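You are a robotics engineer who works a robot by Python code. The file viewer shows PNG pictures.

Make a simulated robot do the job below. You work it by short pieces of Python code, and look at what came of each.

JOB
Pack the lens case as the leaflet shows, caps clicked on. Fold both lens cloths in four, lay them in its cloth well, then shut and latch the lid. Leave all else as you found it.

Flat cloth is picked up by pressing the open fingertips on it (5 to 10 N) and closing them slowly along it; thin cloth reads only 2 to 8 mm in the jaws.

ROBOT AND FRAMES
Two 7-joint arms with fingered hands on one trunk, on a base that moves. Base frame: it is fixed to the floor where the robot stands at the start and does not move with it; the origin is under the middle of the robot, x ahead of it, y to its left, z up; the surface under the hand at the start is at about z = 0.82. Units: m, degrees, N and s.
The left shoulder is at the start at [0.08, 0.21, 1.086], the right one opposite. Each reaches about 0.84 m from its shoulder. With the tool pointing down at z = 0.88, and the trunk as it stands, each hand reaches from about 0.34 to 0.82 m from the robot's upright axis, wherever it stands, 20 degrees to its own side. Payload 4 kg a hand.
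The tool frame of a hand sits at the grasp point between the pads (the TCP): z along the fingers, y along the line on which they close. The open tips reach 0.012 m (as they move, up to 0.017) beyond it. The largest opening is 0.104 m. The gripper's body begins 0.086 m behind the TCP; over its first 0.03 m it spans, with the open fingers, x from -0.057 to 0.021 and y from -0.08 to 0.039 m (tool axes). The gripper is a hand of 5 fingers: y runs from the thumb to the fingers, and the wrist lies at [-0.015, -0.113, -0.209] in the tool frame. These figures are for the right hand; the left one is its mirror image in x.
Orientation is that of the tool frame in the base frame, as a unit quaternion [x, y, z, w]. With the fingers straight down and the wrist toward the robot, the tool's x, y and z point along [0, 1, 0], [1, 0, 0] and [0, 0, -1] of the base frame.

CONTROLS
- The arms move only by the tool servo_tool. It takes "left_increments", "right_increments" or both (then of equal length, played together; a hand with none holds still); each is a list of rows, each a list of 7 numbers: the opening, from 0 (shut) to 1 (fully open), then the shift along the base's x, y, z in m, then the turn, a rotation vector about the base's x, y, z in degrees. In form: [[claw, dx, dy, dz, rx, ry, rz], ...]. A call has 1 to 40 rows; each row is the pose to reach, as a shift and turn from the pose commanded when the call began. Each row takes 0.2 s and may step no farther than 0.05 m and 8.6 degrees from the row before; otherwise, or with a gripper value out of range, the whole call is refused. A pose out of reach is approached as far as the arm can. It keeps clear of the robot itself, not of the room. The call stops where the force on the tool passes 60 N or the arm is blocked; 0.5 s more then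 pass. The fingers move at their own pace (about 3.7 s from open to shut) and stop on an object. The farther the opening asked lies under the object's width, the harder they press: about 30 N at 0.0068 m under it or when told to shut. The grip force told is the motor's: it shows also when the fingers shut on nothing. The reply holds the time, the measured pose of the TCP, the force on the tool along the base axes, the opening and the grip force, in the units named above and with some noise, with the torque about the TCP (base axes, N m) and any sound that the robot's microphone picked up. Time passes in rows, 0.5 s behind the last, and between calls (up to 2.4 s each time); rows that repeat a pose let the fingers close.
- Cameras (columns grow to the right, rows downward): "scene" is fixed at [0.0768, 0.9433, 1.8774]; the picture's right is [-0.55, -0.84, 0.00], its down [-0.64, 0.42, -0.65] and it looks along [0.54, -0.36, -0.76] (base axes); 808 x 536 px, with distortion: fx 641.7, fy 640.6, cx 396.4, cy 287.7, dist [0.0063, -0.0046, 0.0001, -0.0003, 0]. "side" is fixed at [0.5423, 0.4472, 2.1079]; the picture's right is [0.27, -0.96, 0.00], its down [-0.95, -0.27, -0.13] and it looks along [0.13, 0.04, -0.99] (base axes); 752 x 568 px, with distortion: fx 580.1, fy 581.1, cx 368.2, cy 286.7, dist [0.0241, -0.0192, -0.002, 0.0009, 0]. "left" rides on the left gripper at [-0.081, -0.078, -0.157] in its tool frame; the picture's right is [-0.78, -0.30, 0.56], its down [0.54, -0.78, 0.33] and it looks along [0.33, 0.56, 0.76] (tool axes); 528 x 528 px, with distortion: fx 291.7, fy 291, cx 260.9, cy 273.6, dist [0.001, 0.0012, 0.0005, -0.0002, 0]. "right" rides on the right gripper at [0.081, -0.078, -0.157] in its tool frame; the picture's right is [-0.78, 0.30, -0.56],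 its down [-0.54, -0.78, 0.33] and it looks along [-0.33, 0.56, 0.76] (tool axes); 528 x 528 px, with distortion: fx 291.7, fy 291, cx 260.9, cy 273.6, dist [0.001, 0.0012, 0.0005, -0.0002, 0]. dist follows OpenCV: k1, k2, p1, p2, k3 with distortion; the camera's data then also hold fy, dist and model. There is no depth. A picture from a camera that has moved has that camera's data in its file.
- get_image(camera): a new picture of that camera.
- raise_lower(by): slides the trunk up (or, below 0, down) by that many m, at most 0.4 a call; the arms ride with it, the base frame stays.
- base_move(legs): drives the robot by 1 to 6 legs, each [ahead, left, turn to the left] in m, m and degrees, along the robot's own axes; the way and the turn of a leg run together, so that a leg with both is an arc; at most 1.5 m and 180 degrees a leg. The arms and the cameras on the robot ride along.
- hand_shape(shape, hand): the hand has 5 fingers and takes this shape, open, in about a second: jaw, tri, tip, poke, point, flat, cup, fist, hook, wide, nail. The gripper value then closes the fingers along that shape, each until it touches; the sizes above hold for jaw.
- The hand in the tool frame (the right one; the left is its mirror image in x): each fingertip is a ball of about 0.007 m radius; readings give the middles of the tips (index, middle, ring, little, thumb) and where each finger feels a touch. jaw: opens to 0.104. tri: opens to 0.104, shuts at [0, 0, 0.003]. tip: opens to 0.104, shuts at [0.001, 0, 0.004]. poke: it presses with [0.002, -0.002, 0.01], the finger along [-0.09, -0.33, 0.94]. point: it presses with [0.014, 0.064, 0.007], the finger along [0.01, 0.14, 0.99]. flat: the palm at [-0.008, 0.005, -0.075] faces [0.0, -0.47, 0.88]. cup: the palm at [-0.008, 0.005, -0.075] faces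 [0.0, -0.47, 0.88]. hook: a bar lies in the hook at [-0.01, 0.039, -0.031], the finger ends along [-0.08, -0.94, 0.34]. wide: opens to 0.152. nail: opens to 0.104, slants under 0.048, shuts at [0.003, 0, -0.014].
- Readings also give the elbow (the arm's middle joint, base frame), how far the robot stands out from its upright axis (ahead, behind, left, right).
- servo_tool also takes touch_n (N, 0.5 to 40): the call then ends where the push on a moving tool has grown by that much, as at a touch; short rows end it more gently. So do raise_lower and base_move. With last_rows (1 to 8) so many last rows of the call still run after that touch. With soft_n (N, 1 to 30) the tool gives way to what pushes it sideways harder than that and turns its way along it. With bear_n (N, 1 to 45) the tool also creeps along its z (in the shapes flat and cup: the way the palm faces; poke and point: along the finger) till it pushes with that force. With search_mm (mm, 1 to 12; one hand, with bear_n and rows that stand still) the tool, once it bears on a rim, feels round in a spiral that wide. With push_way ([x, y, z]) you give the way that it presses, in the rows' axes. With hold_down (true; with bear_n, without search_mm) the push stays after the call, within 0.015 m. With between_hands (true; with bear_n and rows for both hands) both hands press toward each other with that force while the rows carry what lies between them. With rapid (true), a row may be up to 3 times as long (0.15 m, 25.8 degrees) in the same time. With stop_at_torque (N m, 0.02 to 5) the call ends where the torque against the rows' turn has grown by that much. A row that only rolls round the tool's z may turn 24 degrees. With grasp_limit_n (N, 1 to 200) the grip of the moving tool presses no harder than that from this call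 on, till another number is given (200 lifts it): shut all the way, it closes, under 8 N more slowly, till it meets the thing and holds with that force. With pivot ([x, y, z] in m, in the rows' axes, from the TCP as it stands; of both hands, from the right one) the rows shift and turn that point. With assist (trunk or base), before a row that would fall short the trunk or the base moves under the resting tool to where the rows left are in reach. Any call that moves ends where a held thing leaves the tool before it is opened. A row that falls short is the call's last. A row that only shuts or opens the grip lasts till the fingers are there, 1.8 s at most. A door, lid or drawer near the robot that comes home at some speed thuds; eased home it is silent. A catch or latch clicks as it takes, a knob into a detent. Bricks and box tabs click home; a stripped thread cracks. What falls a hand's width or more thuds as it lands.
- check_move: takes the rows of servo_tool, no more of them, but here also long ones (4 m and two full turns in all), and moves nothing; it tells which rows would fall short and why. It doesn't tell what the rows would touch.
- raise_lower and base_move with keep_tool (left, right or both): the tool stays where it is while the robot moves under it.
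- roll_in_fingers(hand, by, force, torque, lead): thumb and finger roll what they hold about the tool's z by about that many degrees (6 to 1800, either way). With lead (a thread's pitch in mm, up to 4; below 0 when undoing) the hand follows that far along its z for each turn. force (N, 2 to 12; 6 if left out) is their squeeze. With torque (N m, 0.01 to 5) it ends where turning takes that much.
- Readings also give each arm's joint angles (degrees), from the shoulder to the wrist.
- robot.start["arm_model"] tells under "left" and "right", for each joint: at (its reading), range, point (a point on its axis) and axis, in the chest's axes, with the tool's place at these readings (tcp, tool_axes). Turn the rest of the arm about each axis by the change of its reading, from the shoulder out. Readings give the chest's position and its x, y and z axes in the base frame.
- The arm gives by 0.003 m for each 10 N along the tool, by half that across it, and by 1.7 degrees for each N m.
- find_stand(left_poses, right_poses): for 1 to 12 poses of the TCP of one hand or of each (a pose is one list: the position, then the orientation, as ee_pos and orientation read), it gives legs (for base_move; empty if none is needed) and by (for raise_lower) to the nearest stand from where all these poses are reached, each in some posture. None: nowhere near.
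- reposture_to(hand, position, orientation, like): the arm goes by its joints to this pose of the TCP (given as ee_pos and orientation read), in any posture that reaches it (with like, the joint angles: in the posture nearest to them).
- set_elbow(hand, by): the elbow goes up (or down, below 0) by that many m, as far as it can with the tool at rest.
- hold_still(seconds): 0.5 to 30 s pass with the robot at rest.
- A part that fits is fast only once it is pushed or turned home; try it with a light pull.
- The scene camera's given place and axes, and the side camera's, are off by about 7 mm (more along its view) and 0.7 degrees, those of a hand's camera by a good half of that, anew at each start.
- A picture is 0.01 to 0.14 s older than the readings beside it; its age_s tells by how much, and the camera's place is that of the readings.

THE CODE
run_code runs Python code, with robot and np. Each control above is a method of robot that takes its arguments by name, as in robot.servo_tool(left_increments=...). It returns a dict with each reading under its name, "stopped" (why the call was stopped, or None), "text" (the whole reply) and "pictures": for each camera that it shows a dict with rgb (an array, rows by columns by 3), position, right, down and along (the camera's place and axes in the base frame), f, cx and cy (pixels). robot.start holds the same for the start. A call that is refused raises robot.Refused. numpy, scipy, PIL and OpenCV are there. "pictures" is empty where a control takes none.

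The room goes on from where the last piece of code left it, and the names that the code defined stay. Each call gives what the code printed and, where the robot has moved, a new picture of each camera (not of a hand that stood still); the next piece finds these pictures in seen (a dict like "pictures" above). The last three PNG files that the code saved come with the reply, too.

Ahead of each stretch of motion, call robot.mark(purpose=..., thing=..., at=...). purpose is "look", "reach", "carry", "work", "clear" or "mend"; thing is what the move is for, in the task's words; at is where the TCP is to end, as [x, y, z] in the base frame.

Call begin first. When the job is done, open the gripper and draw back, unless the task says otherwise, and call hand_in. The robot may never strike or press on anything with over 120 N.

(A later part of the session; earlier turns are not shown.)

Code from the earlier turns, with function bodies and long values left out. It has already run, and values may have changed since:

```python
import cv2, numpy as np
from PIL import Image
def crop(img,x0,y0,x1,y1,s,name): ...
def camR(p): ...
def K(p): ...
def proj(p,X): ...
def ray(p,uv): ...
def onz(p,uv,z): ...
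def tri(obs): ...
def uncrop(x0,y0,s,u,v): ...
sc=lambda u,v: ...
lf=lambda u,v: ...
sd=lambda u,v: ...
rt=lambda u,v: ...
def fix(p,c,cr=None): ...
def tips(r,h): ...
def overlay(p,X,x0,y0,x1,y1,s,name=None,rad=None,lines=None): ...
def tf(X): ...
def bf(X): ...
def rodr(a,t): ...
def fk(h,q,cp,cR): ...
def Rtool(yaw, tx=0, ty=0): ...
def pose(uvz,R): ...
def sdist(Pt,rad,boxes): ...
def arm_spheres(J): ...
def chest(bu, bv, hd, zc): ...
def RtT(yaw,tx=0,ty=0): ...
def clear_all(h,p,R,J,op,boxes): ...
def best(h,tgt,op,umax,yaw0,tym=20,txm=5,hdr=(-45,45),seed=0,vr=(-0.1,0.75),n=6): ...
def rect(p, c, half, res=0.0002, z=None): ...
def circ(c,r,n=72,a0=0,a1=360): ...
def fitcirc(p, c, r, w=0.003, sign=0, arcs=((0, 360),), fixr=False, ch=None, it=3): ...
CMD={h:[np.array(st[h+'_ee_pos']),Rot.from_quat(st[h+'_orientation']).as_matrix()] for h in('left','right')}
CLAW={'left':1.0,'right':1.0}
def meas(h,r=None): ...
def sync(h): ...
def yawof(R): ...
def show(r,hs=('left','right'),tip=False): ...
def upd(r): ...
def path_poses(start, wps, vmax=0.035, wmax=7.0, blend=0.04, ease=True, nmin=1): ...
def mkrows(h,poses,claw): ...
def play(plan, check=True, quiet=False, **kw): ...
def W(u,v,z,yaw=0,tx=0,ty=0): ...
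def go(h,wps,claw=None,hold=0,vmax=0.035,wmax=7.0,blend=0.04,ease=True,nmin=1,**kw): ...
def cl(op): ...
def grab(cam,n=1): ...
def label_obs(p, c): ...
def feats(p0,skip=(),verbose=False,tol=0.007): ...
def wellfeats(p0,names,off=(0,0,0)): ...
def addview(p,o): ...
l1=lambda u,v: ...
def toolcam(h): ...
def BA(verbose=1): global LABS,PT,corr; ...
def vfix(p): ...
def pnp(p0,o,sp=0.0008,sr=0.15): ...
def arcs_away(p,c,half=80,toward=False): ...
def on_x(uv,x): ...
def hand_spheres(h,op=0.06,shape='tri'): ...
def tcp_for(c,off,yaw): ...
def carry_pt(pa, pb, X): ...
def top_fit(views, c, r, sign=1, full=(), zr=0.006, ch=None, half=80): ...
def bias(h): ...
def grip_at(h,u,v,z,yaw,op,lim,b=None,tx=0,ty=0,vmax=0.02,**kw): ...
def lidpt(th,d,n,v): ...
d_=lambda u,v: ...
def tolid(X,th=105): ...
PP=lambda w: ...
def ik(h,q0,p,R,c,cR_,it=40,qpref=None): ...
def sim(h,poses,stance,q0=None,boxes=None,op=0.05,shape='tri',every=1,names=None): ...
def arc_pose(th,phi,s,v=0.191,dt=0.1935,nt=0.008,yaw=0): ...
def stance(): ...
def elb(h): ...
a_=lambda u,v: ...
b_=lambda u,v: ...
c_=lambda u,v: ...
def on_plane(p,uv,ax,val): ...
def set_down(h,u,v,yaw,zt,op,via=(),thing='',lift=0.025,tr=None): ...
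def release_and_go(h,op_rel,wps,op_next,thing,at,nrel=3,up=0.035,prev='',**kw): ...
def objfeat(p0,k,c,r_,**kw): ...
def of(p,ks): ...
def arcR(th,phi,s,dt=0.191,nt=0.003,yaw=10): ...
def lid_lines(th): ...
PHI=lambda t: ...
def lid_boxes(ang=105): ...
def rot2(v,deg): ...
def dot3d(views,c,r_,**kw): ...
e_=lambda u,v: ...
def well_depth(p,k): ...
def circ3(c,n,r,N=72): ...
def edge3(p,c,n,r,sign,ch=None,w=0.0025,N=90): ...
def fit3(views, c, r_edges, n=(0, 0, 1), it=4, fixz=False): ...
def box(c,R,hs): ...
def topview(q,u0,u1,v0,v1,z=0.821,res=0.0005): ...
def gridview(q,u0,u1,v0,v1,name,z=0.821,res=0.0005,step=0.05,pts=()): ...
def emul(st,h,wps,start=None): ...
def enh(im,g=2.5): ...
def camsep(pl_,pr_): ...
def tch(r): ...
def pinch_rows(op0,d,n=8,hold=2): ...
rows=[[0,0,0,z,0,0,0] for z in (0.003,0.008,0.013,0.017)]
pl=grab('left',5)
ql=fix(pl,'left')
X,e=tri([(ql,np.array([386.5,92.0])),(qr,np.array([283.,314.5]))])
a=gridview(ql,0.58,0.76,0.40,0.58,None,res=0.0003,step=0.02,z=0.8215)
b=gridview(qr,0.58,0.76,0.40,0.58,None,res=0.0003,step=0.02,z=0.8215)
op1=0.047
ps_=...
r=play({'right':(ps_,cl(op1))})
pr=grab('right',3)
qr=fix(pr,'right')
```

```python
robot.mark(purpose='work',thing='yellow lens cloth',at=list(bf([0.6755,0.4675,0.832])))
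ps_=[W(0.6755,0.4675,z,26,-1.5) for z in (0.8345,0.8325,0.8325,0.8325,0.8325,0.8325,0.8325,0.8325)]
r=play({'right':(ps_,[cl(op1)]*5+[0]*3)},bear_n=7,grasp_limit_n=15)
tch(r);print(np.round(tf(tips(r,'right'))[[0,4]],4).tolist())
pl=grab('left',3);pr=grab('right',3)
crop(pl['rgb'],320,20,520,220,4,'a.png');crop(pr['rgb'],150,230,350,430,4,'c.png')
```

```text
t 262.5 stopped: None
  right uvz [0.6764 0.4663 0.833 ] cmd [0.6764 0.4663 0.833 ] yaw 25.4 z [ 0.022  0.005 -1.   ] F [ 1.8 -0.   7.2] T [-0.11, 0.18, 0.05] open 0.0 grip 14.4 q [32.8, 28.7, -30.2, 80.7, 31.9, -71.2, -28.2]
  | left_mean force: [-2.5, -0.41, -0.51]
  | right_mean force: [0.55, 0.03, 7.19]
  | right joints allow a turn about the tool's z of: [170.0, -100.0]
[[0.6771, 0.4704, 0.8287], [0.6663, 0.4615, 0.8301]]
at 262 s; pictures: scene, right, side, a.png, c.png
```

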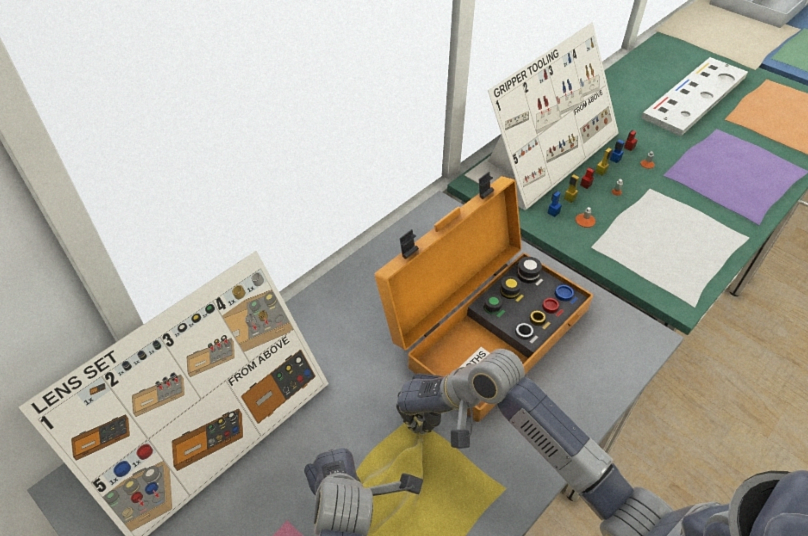

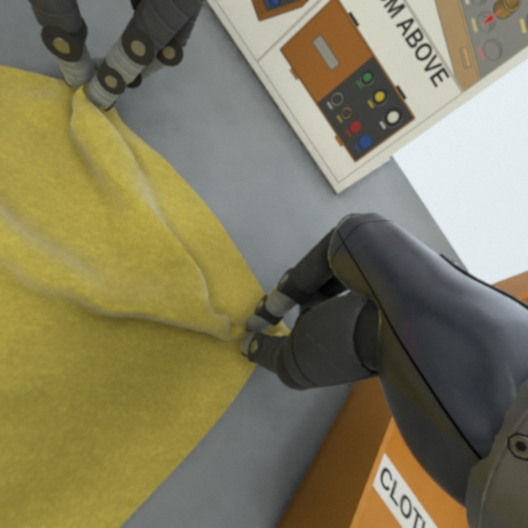

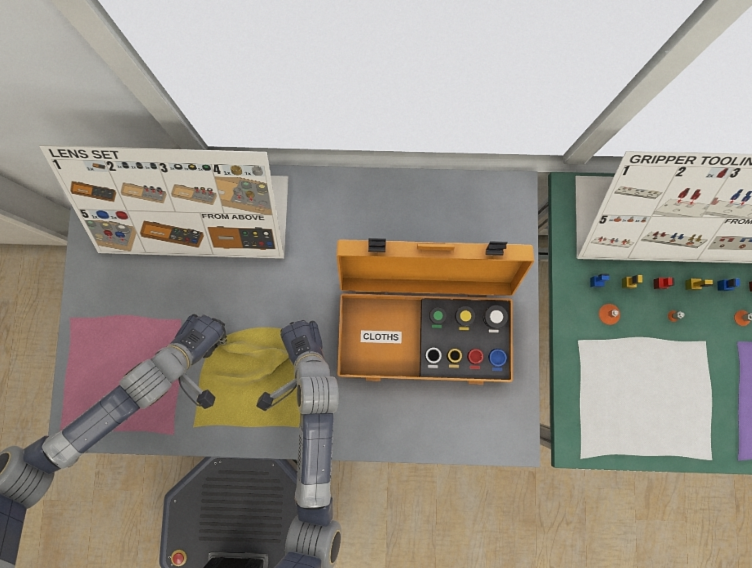

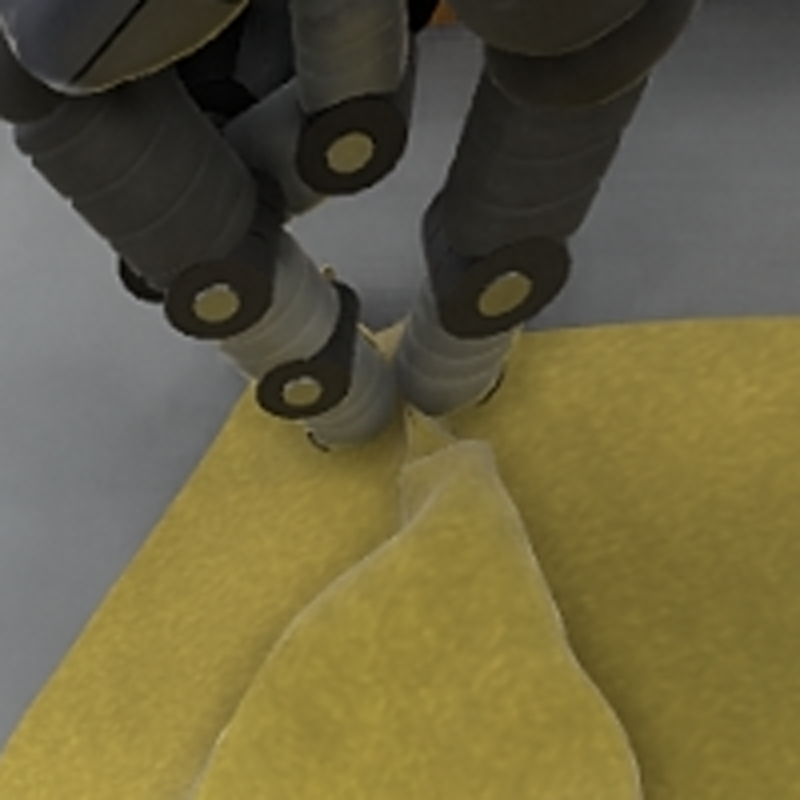

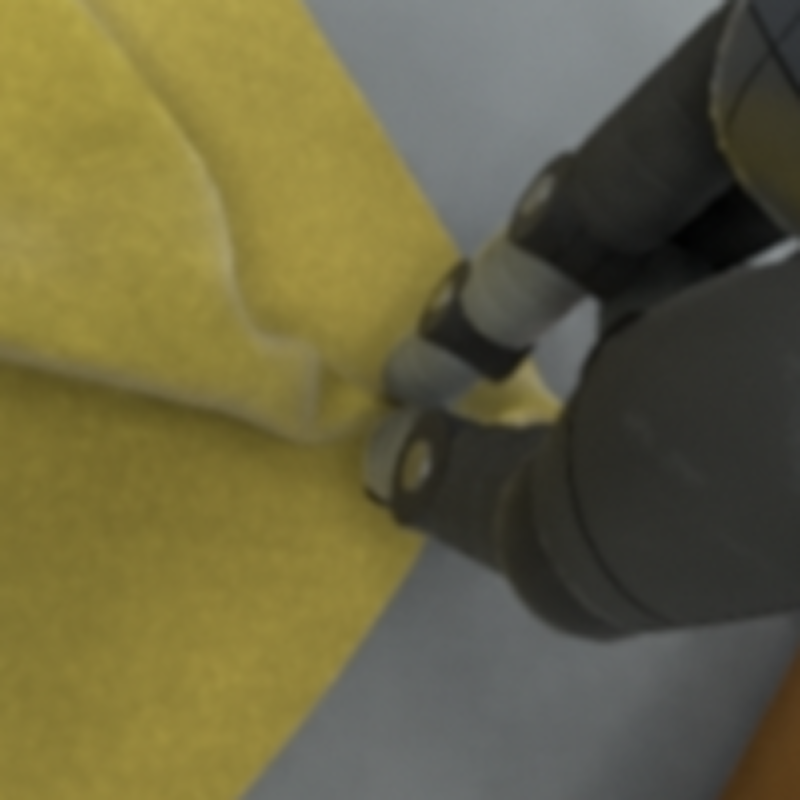

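```python
ps=grab('side',5);pc=grab('scene',6);qs=fix(ps,'side');qc=fix(pc,'scene')
a=gridview(qs,0.42,0.76,0.39,0.75,None,res=0.0006);b=gridview(qc,0.42,0.76,0.39,0.75,None,res=0.0006)
Image.fromarray(np.concatenate([a,b],1)).save('b.png')
CMD['right'][0]=CMD['right'][0]-[0,0,0.002]
robot.mark(purpose='work',thing='yellow lens cloth',at=list(bf([0.64,0.465,0.895])))
pr_=path_poses(CMD['right'],[W(0.673,0.466,0.86,26,-1.5),W(0.64,0.4645,0.895,26,-1.5)],vmax=0.014,blend=0.02)
pl_=path_poses(CMD['left'],[W(0.675,0.641,0.86,-31),W(0.642,0.645,0.895,-31)],vmax=0.014,blend=0.02,nmin=len(pr_))
r=play({'left':(pl_,0),'right':(pr_,0)})
pl=grab('left',3);pr=grab('right',3)
print(r['right_fingertips'],r['left_fingertips'])
```

```text
t 265.0 stopped: None
  left uvz [0.6418 0.6446 0.8946] cmd [0.642 0.645 0.895] yaw -31.2 z [ 0.004 -0.    -1.   ] F [-1.2  0.9 -1. ] T [0.04, -0.16, -0.19] open 0.0 grip 10.2 q [10.2, 49.3, -62.9, 83.4, 28.4, -71.7, 25.7]
  right uvz [0.6391 0.4654 0.8929] cmd [0.64   0.4645 0.895 ] yaw 26.3 z [ 0.023  0.015 -1.   ] F [ 0.3 -0.5 -2.7] T [0.34, 0.0, 0.01] open 0.0 grip 15.5 q [35.7, 27.8, -28.8, 94.6, 32.7, -84.0, -25.3]
  | left joints allow a turn about the tool's z of: [110.0, -130.0]
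  | right joints allow a turn about the tool's z of: [210.0, -160.0]
[[0.0034, 0.0023, 0.0043], [-0.0088, -0.002, -0.0596], [-0.0253, -0.0043, -0.0652], [-0.0369, -0.0057, -0.0702], [0.0, -0.0113, 0.0026]] [[-0.0088, 0.0009, 0.0039], [0.0084, 0.0008, 0.0036], [0.0252, -0.0038, -0.0655], [0.0367, -0.0049, -0.0711], [0.0006, -0.0087, 0.0029]]
at 265 s; pictures: scene, right, left, side, b.png
```

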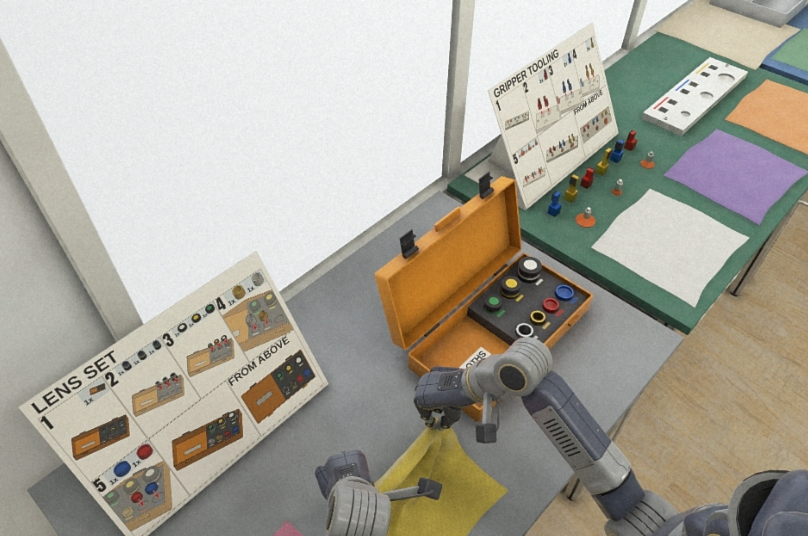

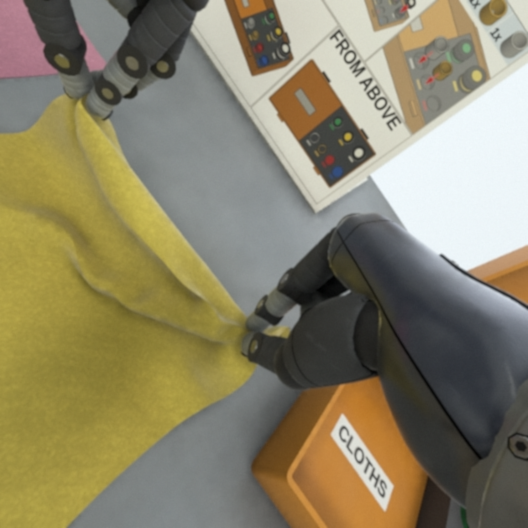

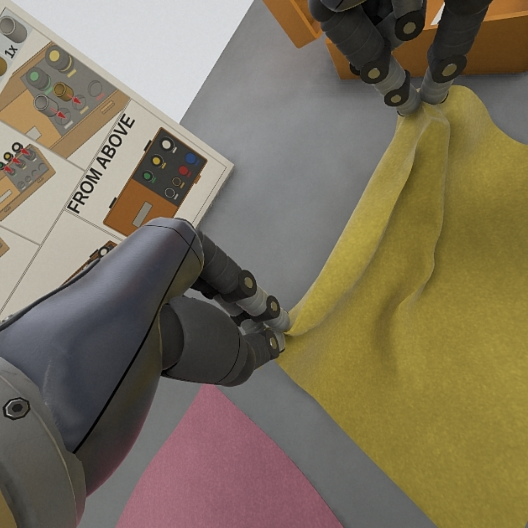

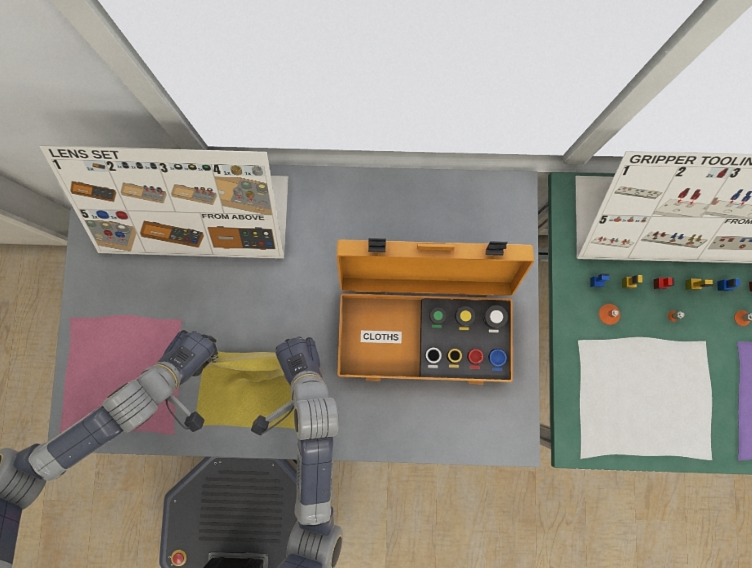

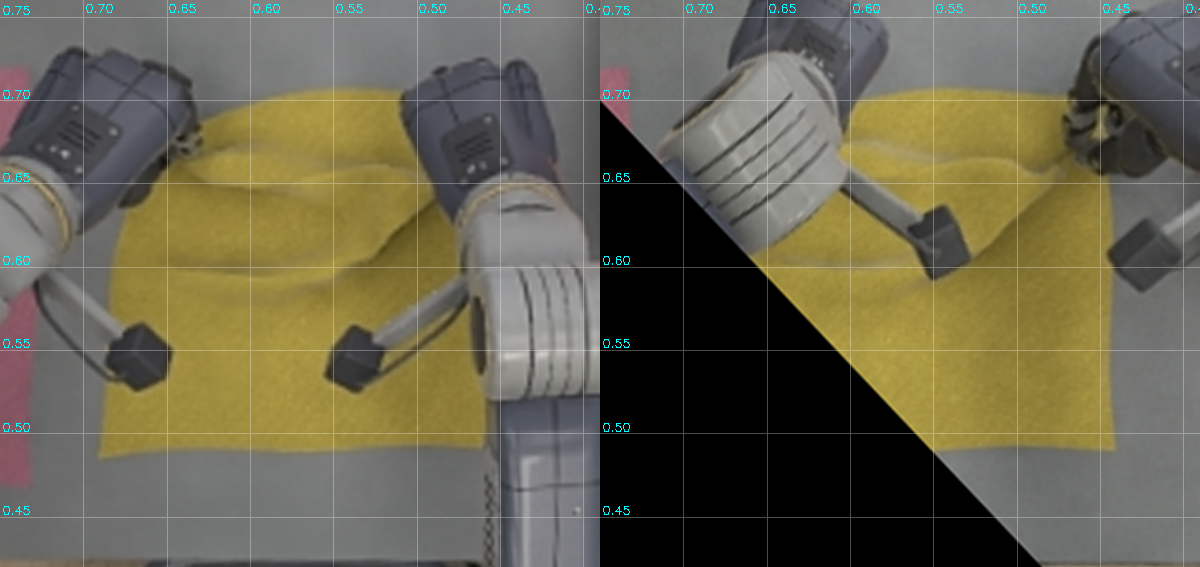

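```python
pl=grab('left',5);pr=grab('right',5);ps=grab('side',5);pc=grab('scene',8)
ql=fix(pl,'left');qr=fix(pr,'right');qs=fix(ps,'side');qc=fix(pc,'scene')
crop(pc['rgb'],360,400,520,536,6,'a.png');crop(pl['rgb'],250,50,528,420,2.6,'b.png')
a=gridview(qs,0.42,0.76,0.39,0.75,'c.png',res=0.0005)
```

```text
at 265 s; pictures: a.png, b.png, c.png
```

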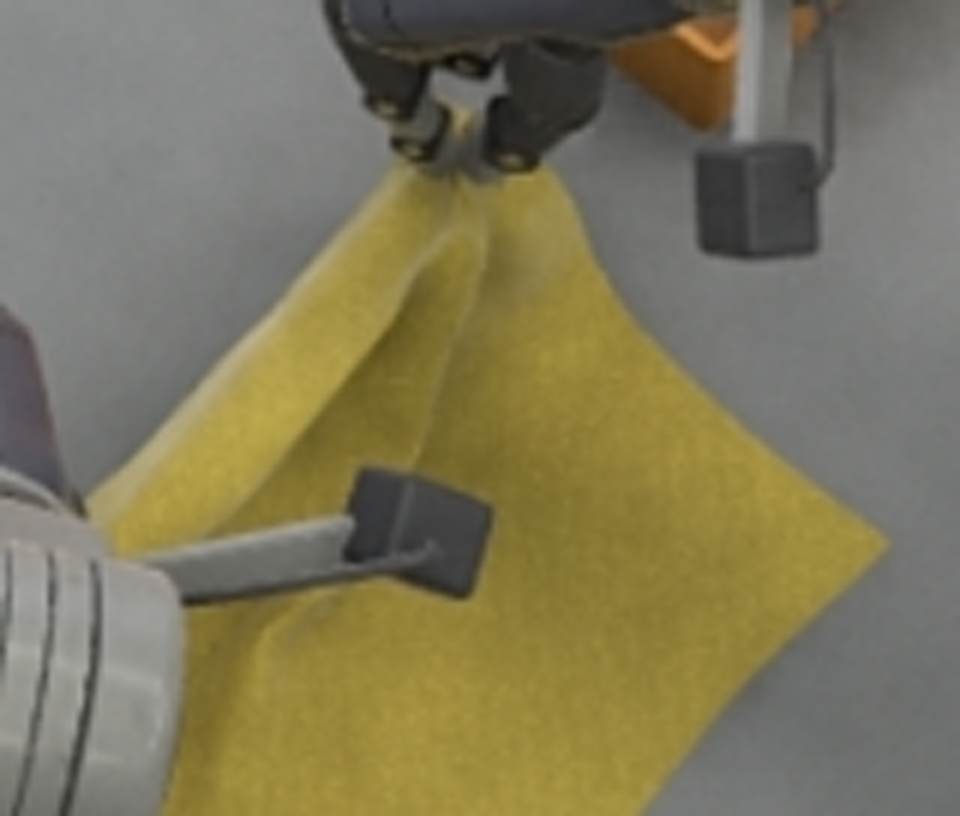

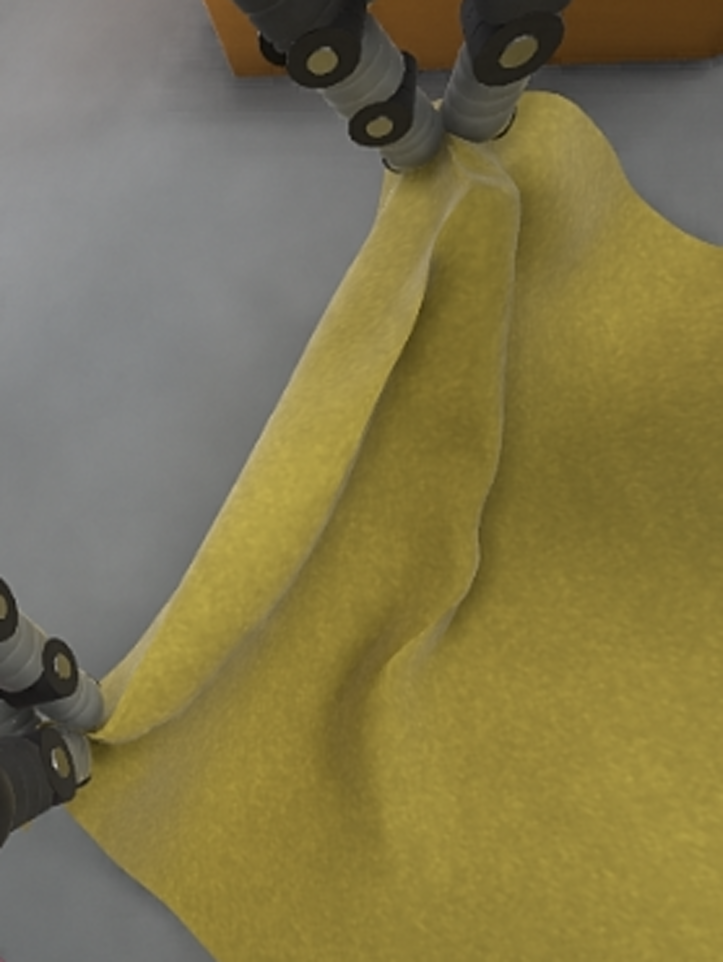

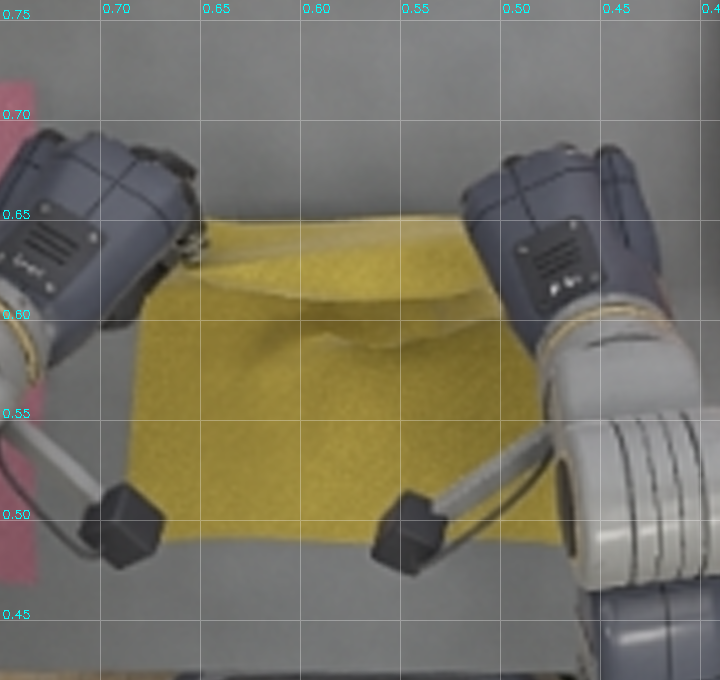

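```python
robot.mark(purpose='work',thing='yellow lens cloth',at=list(bf([0.665,0.464,1.045])))
pr_=path_poses(CMD['right'],[W(0.645,0.4645,0.98,26,-8),W(0.665,0.4645,1.045,26,-12)],vmax=0.022,blend=0.03)
pl_=path_poses(CMD['left'],[W(0.645,0.645,0.98,-31,-8),W(0.665,0.645,1.045,-31,-12)],vmax=0.022,blend=0.03,nmin=len(pr_))
print(len(pl_),len(pr_),camsep(pl_,pr_))
r=play({'left':(pl_+[pl_[-1]]*2,0),'right':(pr_,0)})
pl=grab('left',3);pr=grab('right',3);pc=grab('scene',6)
crop(pc['rgb'],300,330,560,536,4,'a.png')
```

```text
9 9 0.11544723502667667
t 267.3 stopped: None
  left uvz [0.6652 0.6443 1.045 ] cmd [0.665 0.645 1.045] yaw -31.4 z [ 0.183 -0.11  -0.977] F [-0.3  0.2  0.1] T [0.04, -0.03, 0.05] open 0.0 grip 10.0 q [10.5, 61.5, -54.8, 92.4, 33.0, -78.2, 27.6]
  right uvz [0.6646 0.4658 1.0426] cmd [0.665  0.4645 1.045 ] yaw 26.3 z [ 0.184  0.092 -0.979] F [-0.9 -0.6 -2.7] T [0.34, -0.18, 0.04] open 0.0 grip 14.9 q [32.8, 44.4, -21.6, 99.3, 42.3, -93.0, -16.3]
  | left_mean force: [-0.73, 0.1, 0.11]
  | right_mean force: [-0.56, -1.03, -2.6]
  | left joints allow a turn about the tool's z of: [140.0, -70.0]
  | right joints allow a turn about the tool's z of: [80.0, -160.0]
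at 268 s; pictures: scene, right, left, side, a.png
```

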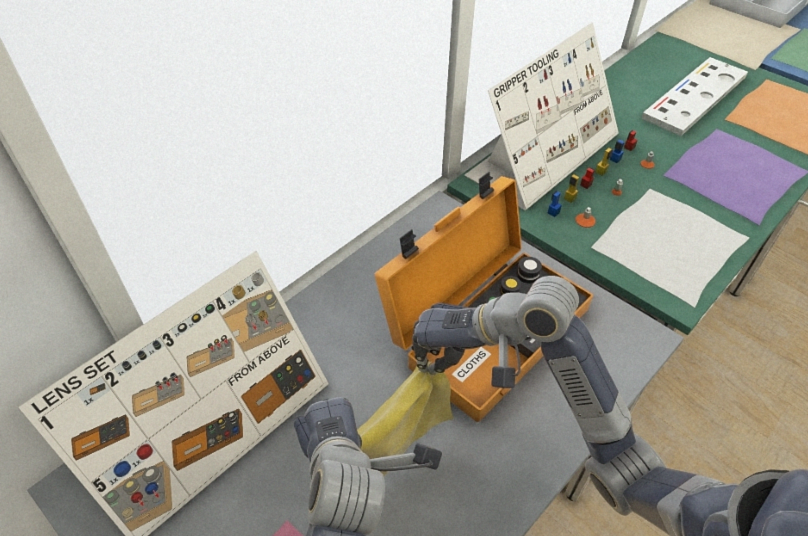

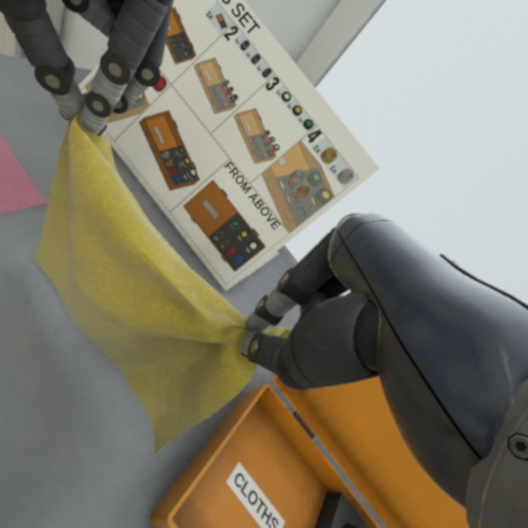

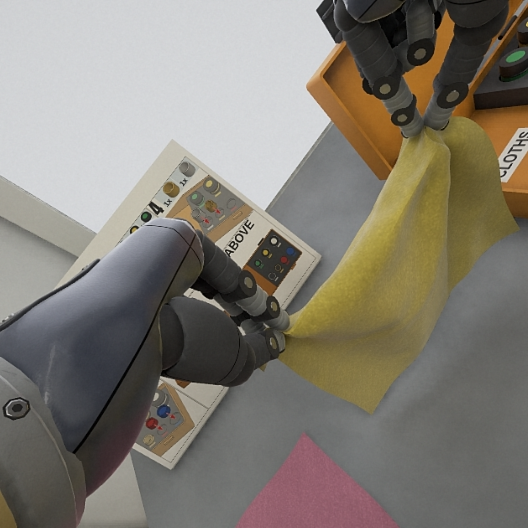

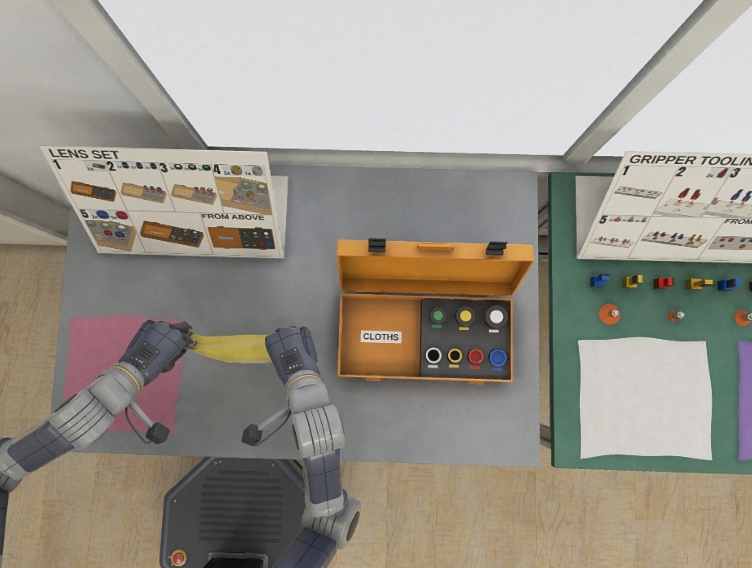

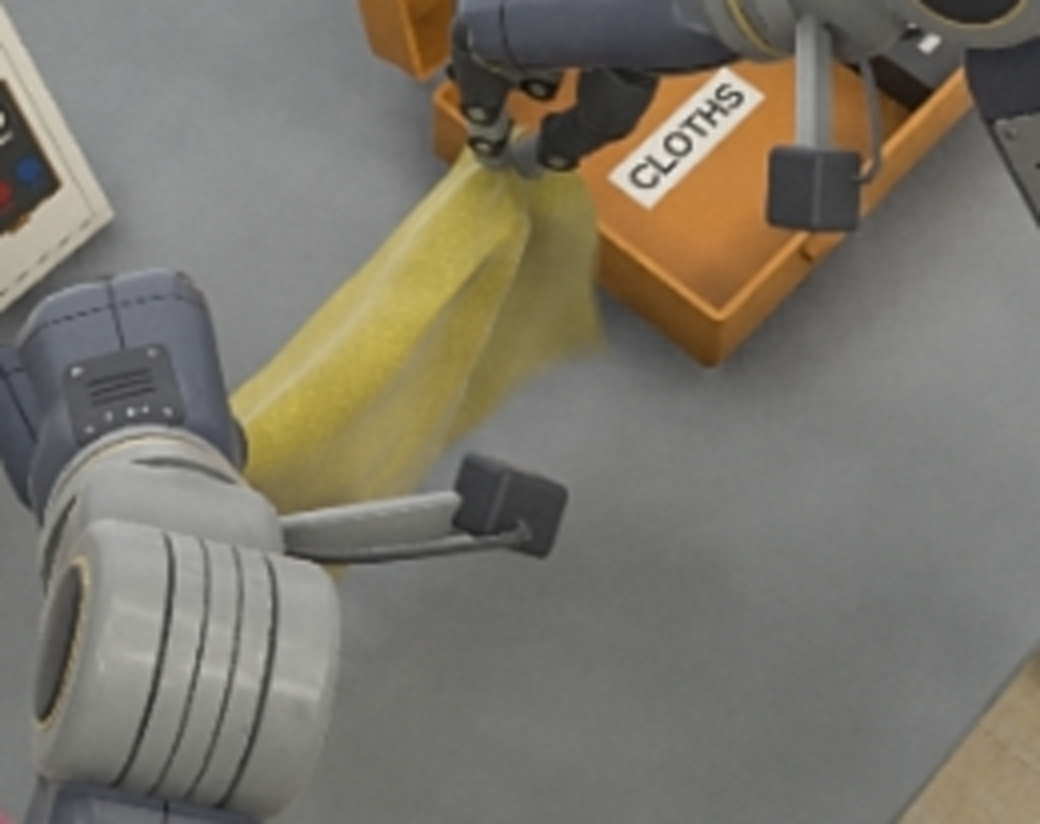

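```python
pl=grab('left',3);pr=grab('right',3);pc=grab('scene',6)
ql=fix(pl,'left');qr=fix(pr,'right');qc=fix(pc,'scene')
def cmask(p,col):
    im=p['f32'];R_,G_,B_=im[...,0],im[...,1],im[...,2]
    if col=='y': return ((G_-B_)>0.22*G_)&(G_>0.78*R_)&(G_<1.08*R_)&(G_>45)
    return ((R_-G_)>0.18*R_)&(B_>G_*0.98)&(R_>60)&((R_-G_)<0.55*R_)
def t3(*ob):
    X,e=tri([(p,np.array(uv,float)) for p,uv in ob]);print(np.round(tf(X),4),[x.tolist() for x in e]);return tf(X)
crop(pl['rgb'],250,100,528,430,3,'a.png');crop(pr['rgb'],0,100,300,470,3,'b.png')
t3((ql,(371,414)),(qr,(35,258)));t3((ql,(520,229)),(qr,(156,455)),(qc,(452,417)));
```

```text
[0.663  0.6619 0.8296] [[-0.0, -0.0], [-0.0, 0.0]]
[0.6296 0.4202 0.8633] [[-1.7, -0.3], [0.6, -0.9], [1.0, 0.7]]
at 269 s; pictures: a.png, b.png
```

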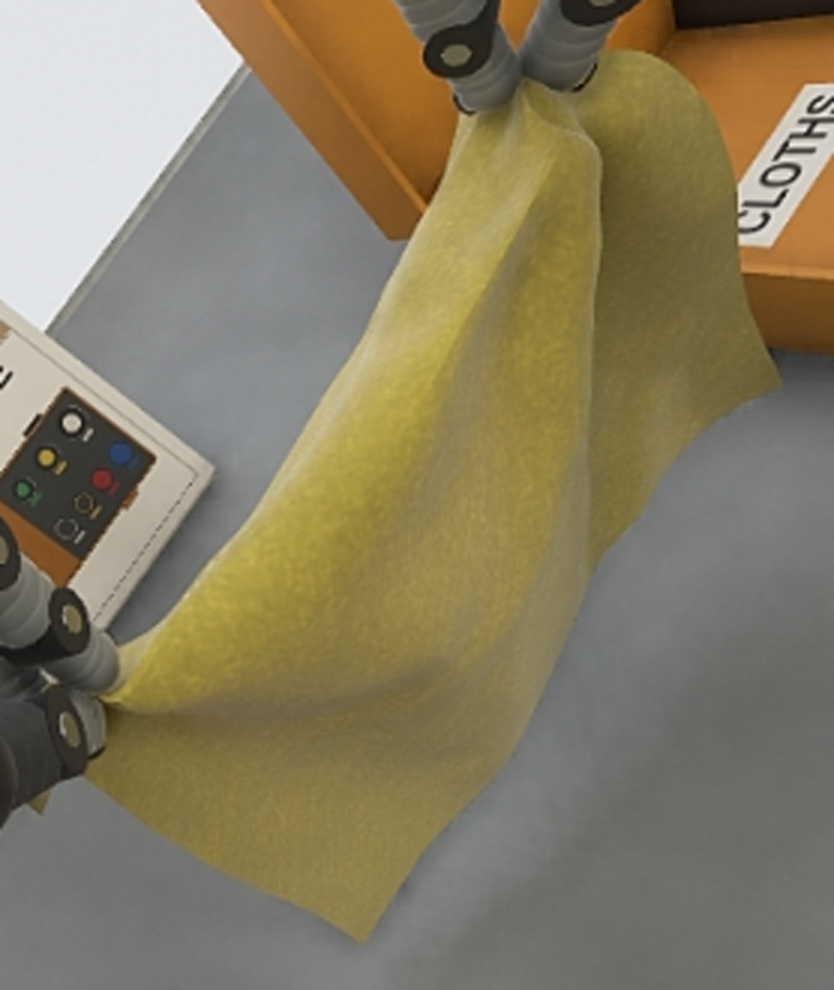

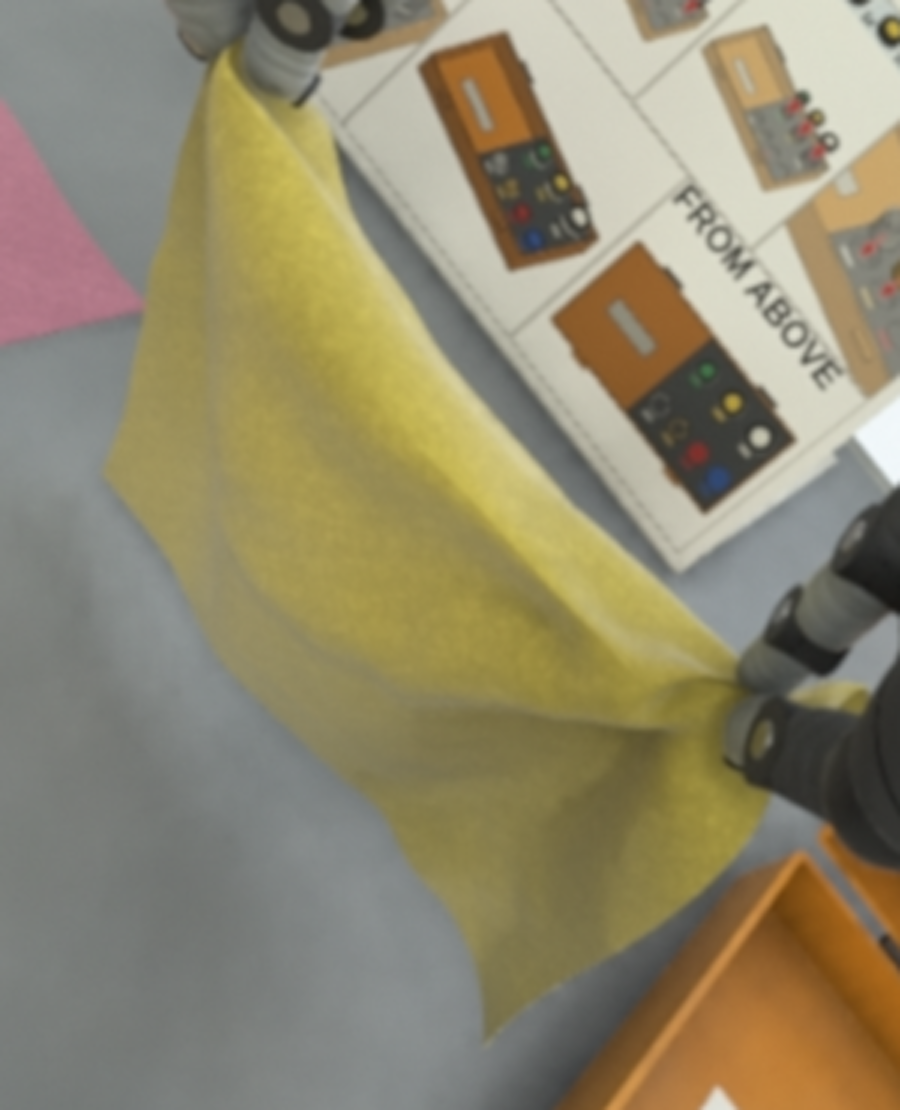

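```python
robot.mark(purpose='work',thing='yellow lens cloth',at=list(bf([0.60,0.467,0.975])))
pr_=path_poses(CMD['right'],[W(0.662,0.468,1.008,42,-8),W(0.60,0.468,0.975,42,-5)],vmax=0.016,blend=0.02,nmin=9)
pl_=path_poses(CMD['left'],[W(0.655,0.647,1.035,-35,-10),W(0.595,0.647,1.002,-35,-6)],vmax=0.016,blend=0.02,nmin=len(pr_))
print(len(pl_),len(pr_),camsep(pl_,pr_))
r=play({'left':(pl_,0),'right':(pr_,0)})
pl=grab('left',3);pr=grab('right',3);pc=grab('scene',6);ps=grab('side',3)
ql=fix(pl,'left');qr=fix(pr,'right');qc=fix(pc,'scene');qs=fix(ps,'side')
a=gridview(qs,0.42,0.76,0.36,0.75,None,res=0.0006);b=gridview(qc,0.42,0.76,0.36,0.75,None,res=0.0006)
Image.fromarray(np.concatenate([a,b],1)).save('a.png')
```

```text
9 9 0.15081015272779255
t 271.0 stopped: None
  left uvz [0.5947 0.6462 1.0019] cmd [0.595 0.647 1.002] yaw -35.1 z [ 0.093 -0.066 -0.994] F [-0.3  0.7  0.1] T [0.03, -0.29, -0.04] open 0.0 grip 9.8 q [13.3, 54.8, -60.1, 102.4, 32.8, -83.9, 29.3]
  right uvz [0.5994 0.4689 0.9722] cmd [0.6   0.468 0.975] yaw 42.1 z [ 0.066  0.06  -0.996] F [ 1.5  1.1 -1.4] T [0.03, 0.14, 0.19] open 0.0 grip 14.1 q [39.6, 34.4, -25.7, 102.4, 49.2, -99.2, -33.3]
  | left joints allow a turn about the tool's z of: [190.0, -150.0]
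  | right joints allow a turn about the tool's z of: [90.0, -160.0]
at 271 s; pictures: scene, right, left, side, a.png
```

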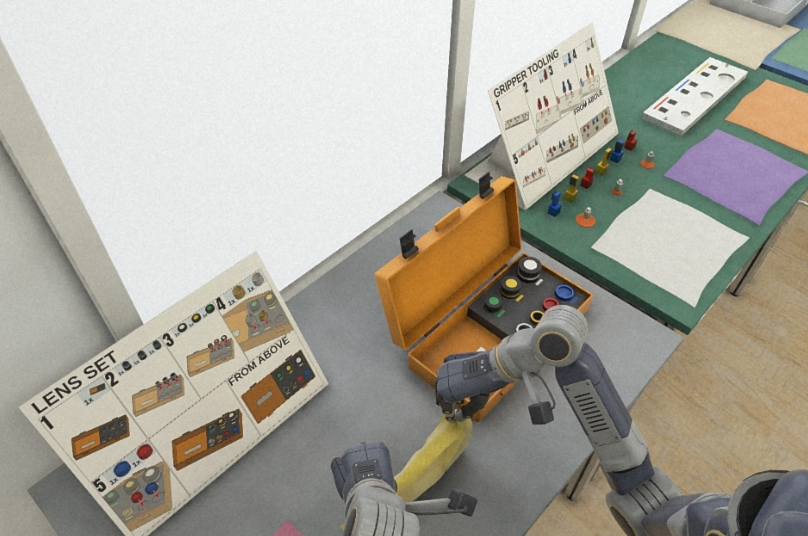

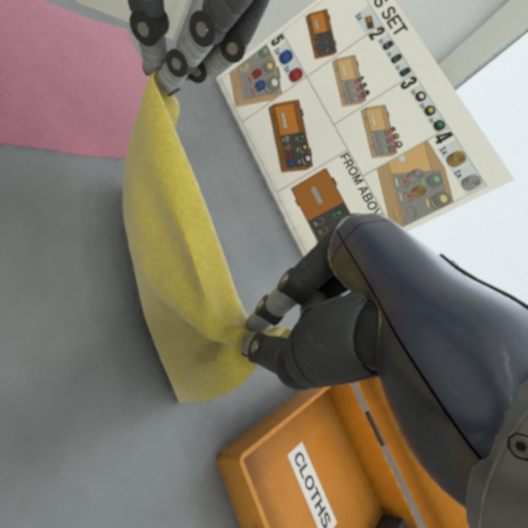

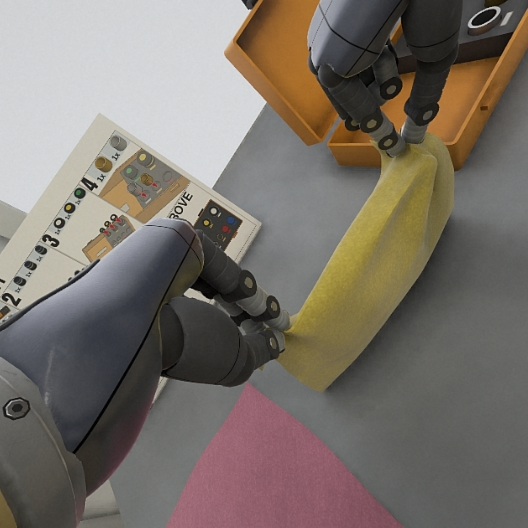

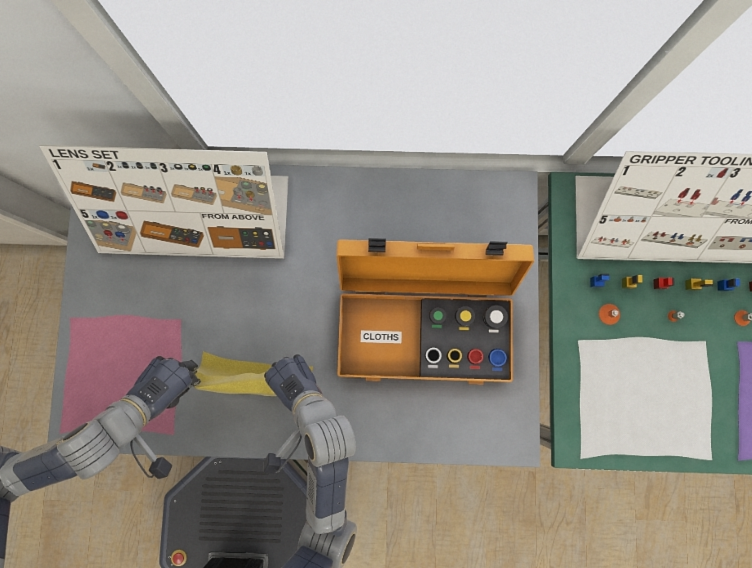

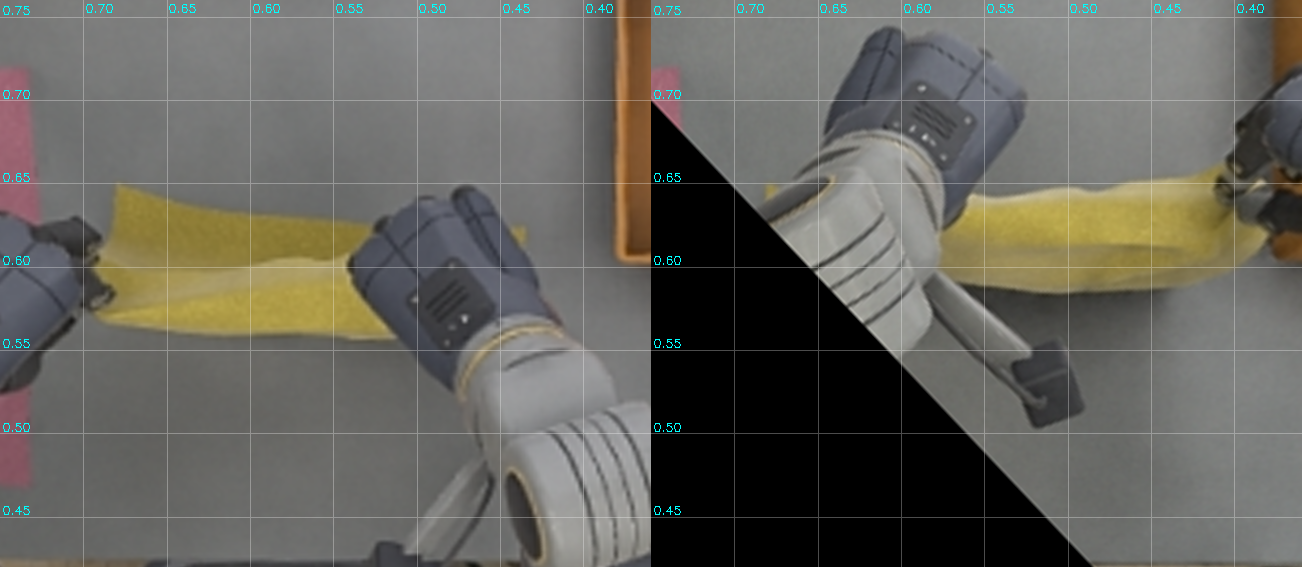

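```python
robot.mark(purpose='work',thing='yellow lens cloth',at=list(bf([0.555,0.47,0.85])))
pl_=path_poses(CMD['left'],[W(0.515,0.657,0.908,-35,-3)],vmax=0.016,nmin=9)
pr_=path_poses(CMD['right'],[W(0.497,0.478,0.880,36,-3)],vmax=0.016,nmin=len(pl_))
pl2=path_poses(pl_[-1],[W(0.55,0.654,0.895,-35,-2),W(0.582,0.651,0.873,-35,-1),W(0.597,0.649,0.855,-35,-1)],vmax=0.016,blend=0.02,nmin=8)
pr2=path_poses(pr_[-1],[W(0.522,0.475,0.876,30,-2),W(0.544,0.473,0.865,25,-1.5),W(0.555,0.472,0.853,22,-1.5)],vmax=0.016,blend=0.02,nmin=len(pl2))
print(len(pl_),len(pr_),len(pl2),len(pr2),camsep(pl_+pl2,pr_+pr2))
r=play({'left':(pl_+pl2,0),'right':(pr_+pr2,0)})
def look3(u0,u1,v0,v1,z=0.823,res=0.0006,cams=('side','scene','left','right'),name='a.png',pts=(),step=0.05):
    global QQ
    QQ={c:fix(grab(c,4),c) for c in cams}
    ims=[gridview(QQ[c],u0,u1,v0,v1,None,z=z,res=res,pts=pts,step=step) for c in cams]
    if len(ims)==4: im=np.concatenate([np.concatenate(ims[:2],1),np.concatenate(ims[2:],1)],0)
    else: im=np.concatenate(ims,1)
    Image.fromarray(im).save(name)
look3(0.44,0.70,0.39,0.75)
```

```text
10 11 8 8 0.1173124166985056
t 275.3 stopped: None
  left uvz [0.597  0.6487 0.855 ] cmd [0.597 0.649 0.855] yaw -35.1 z [ 0.019 -0.012 -1.   ] F [-1.5 -0.2  1.2] T [-0.03, -0.13, 0.2] open 0.0 grip 10.3 q [17.7, 41.1, -71.4, 90.5, 24.0, -67.3, 24.9]
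  right uvz [0.5543 0.4734 0.8509] cmd [0.555 0.472 0.853] yaw 22.4 z [ 0.025  0.01  -1.   ] F [-1.3  0.6 -2.2] T [-0.03, -0.33, 0.21] open 0.0 grip 15.3 q [43.1, 5.9, -29.6, 109.9, 24.4, -82.3, -31.7]
  | left joints allow a turn about the tool's z of: [140.0, -100.0]
  | right joints allow a turn about the tool's z of: [100.0, -190.0]
at 275 s; pictures: scene, right, left, side, a.png
```

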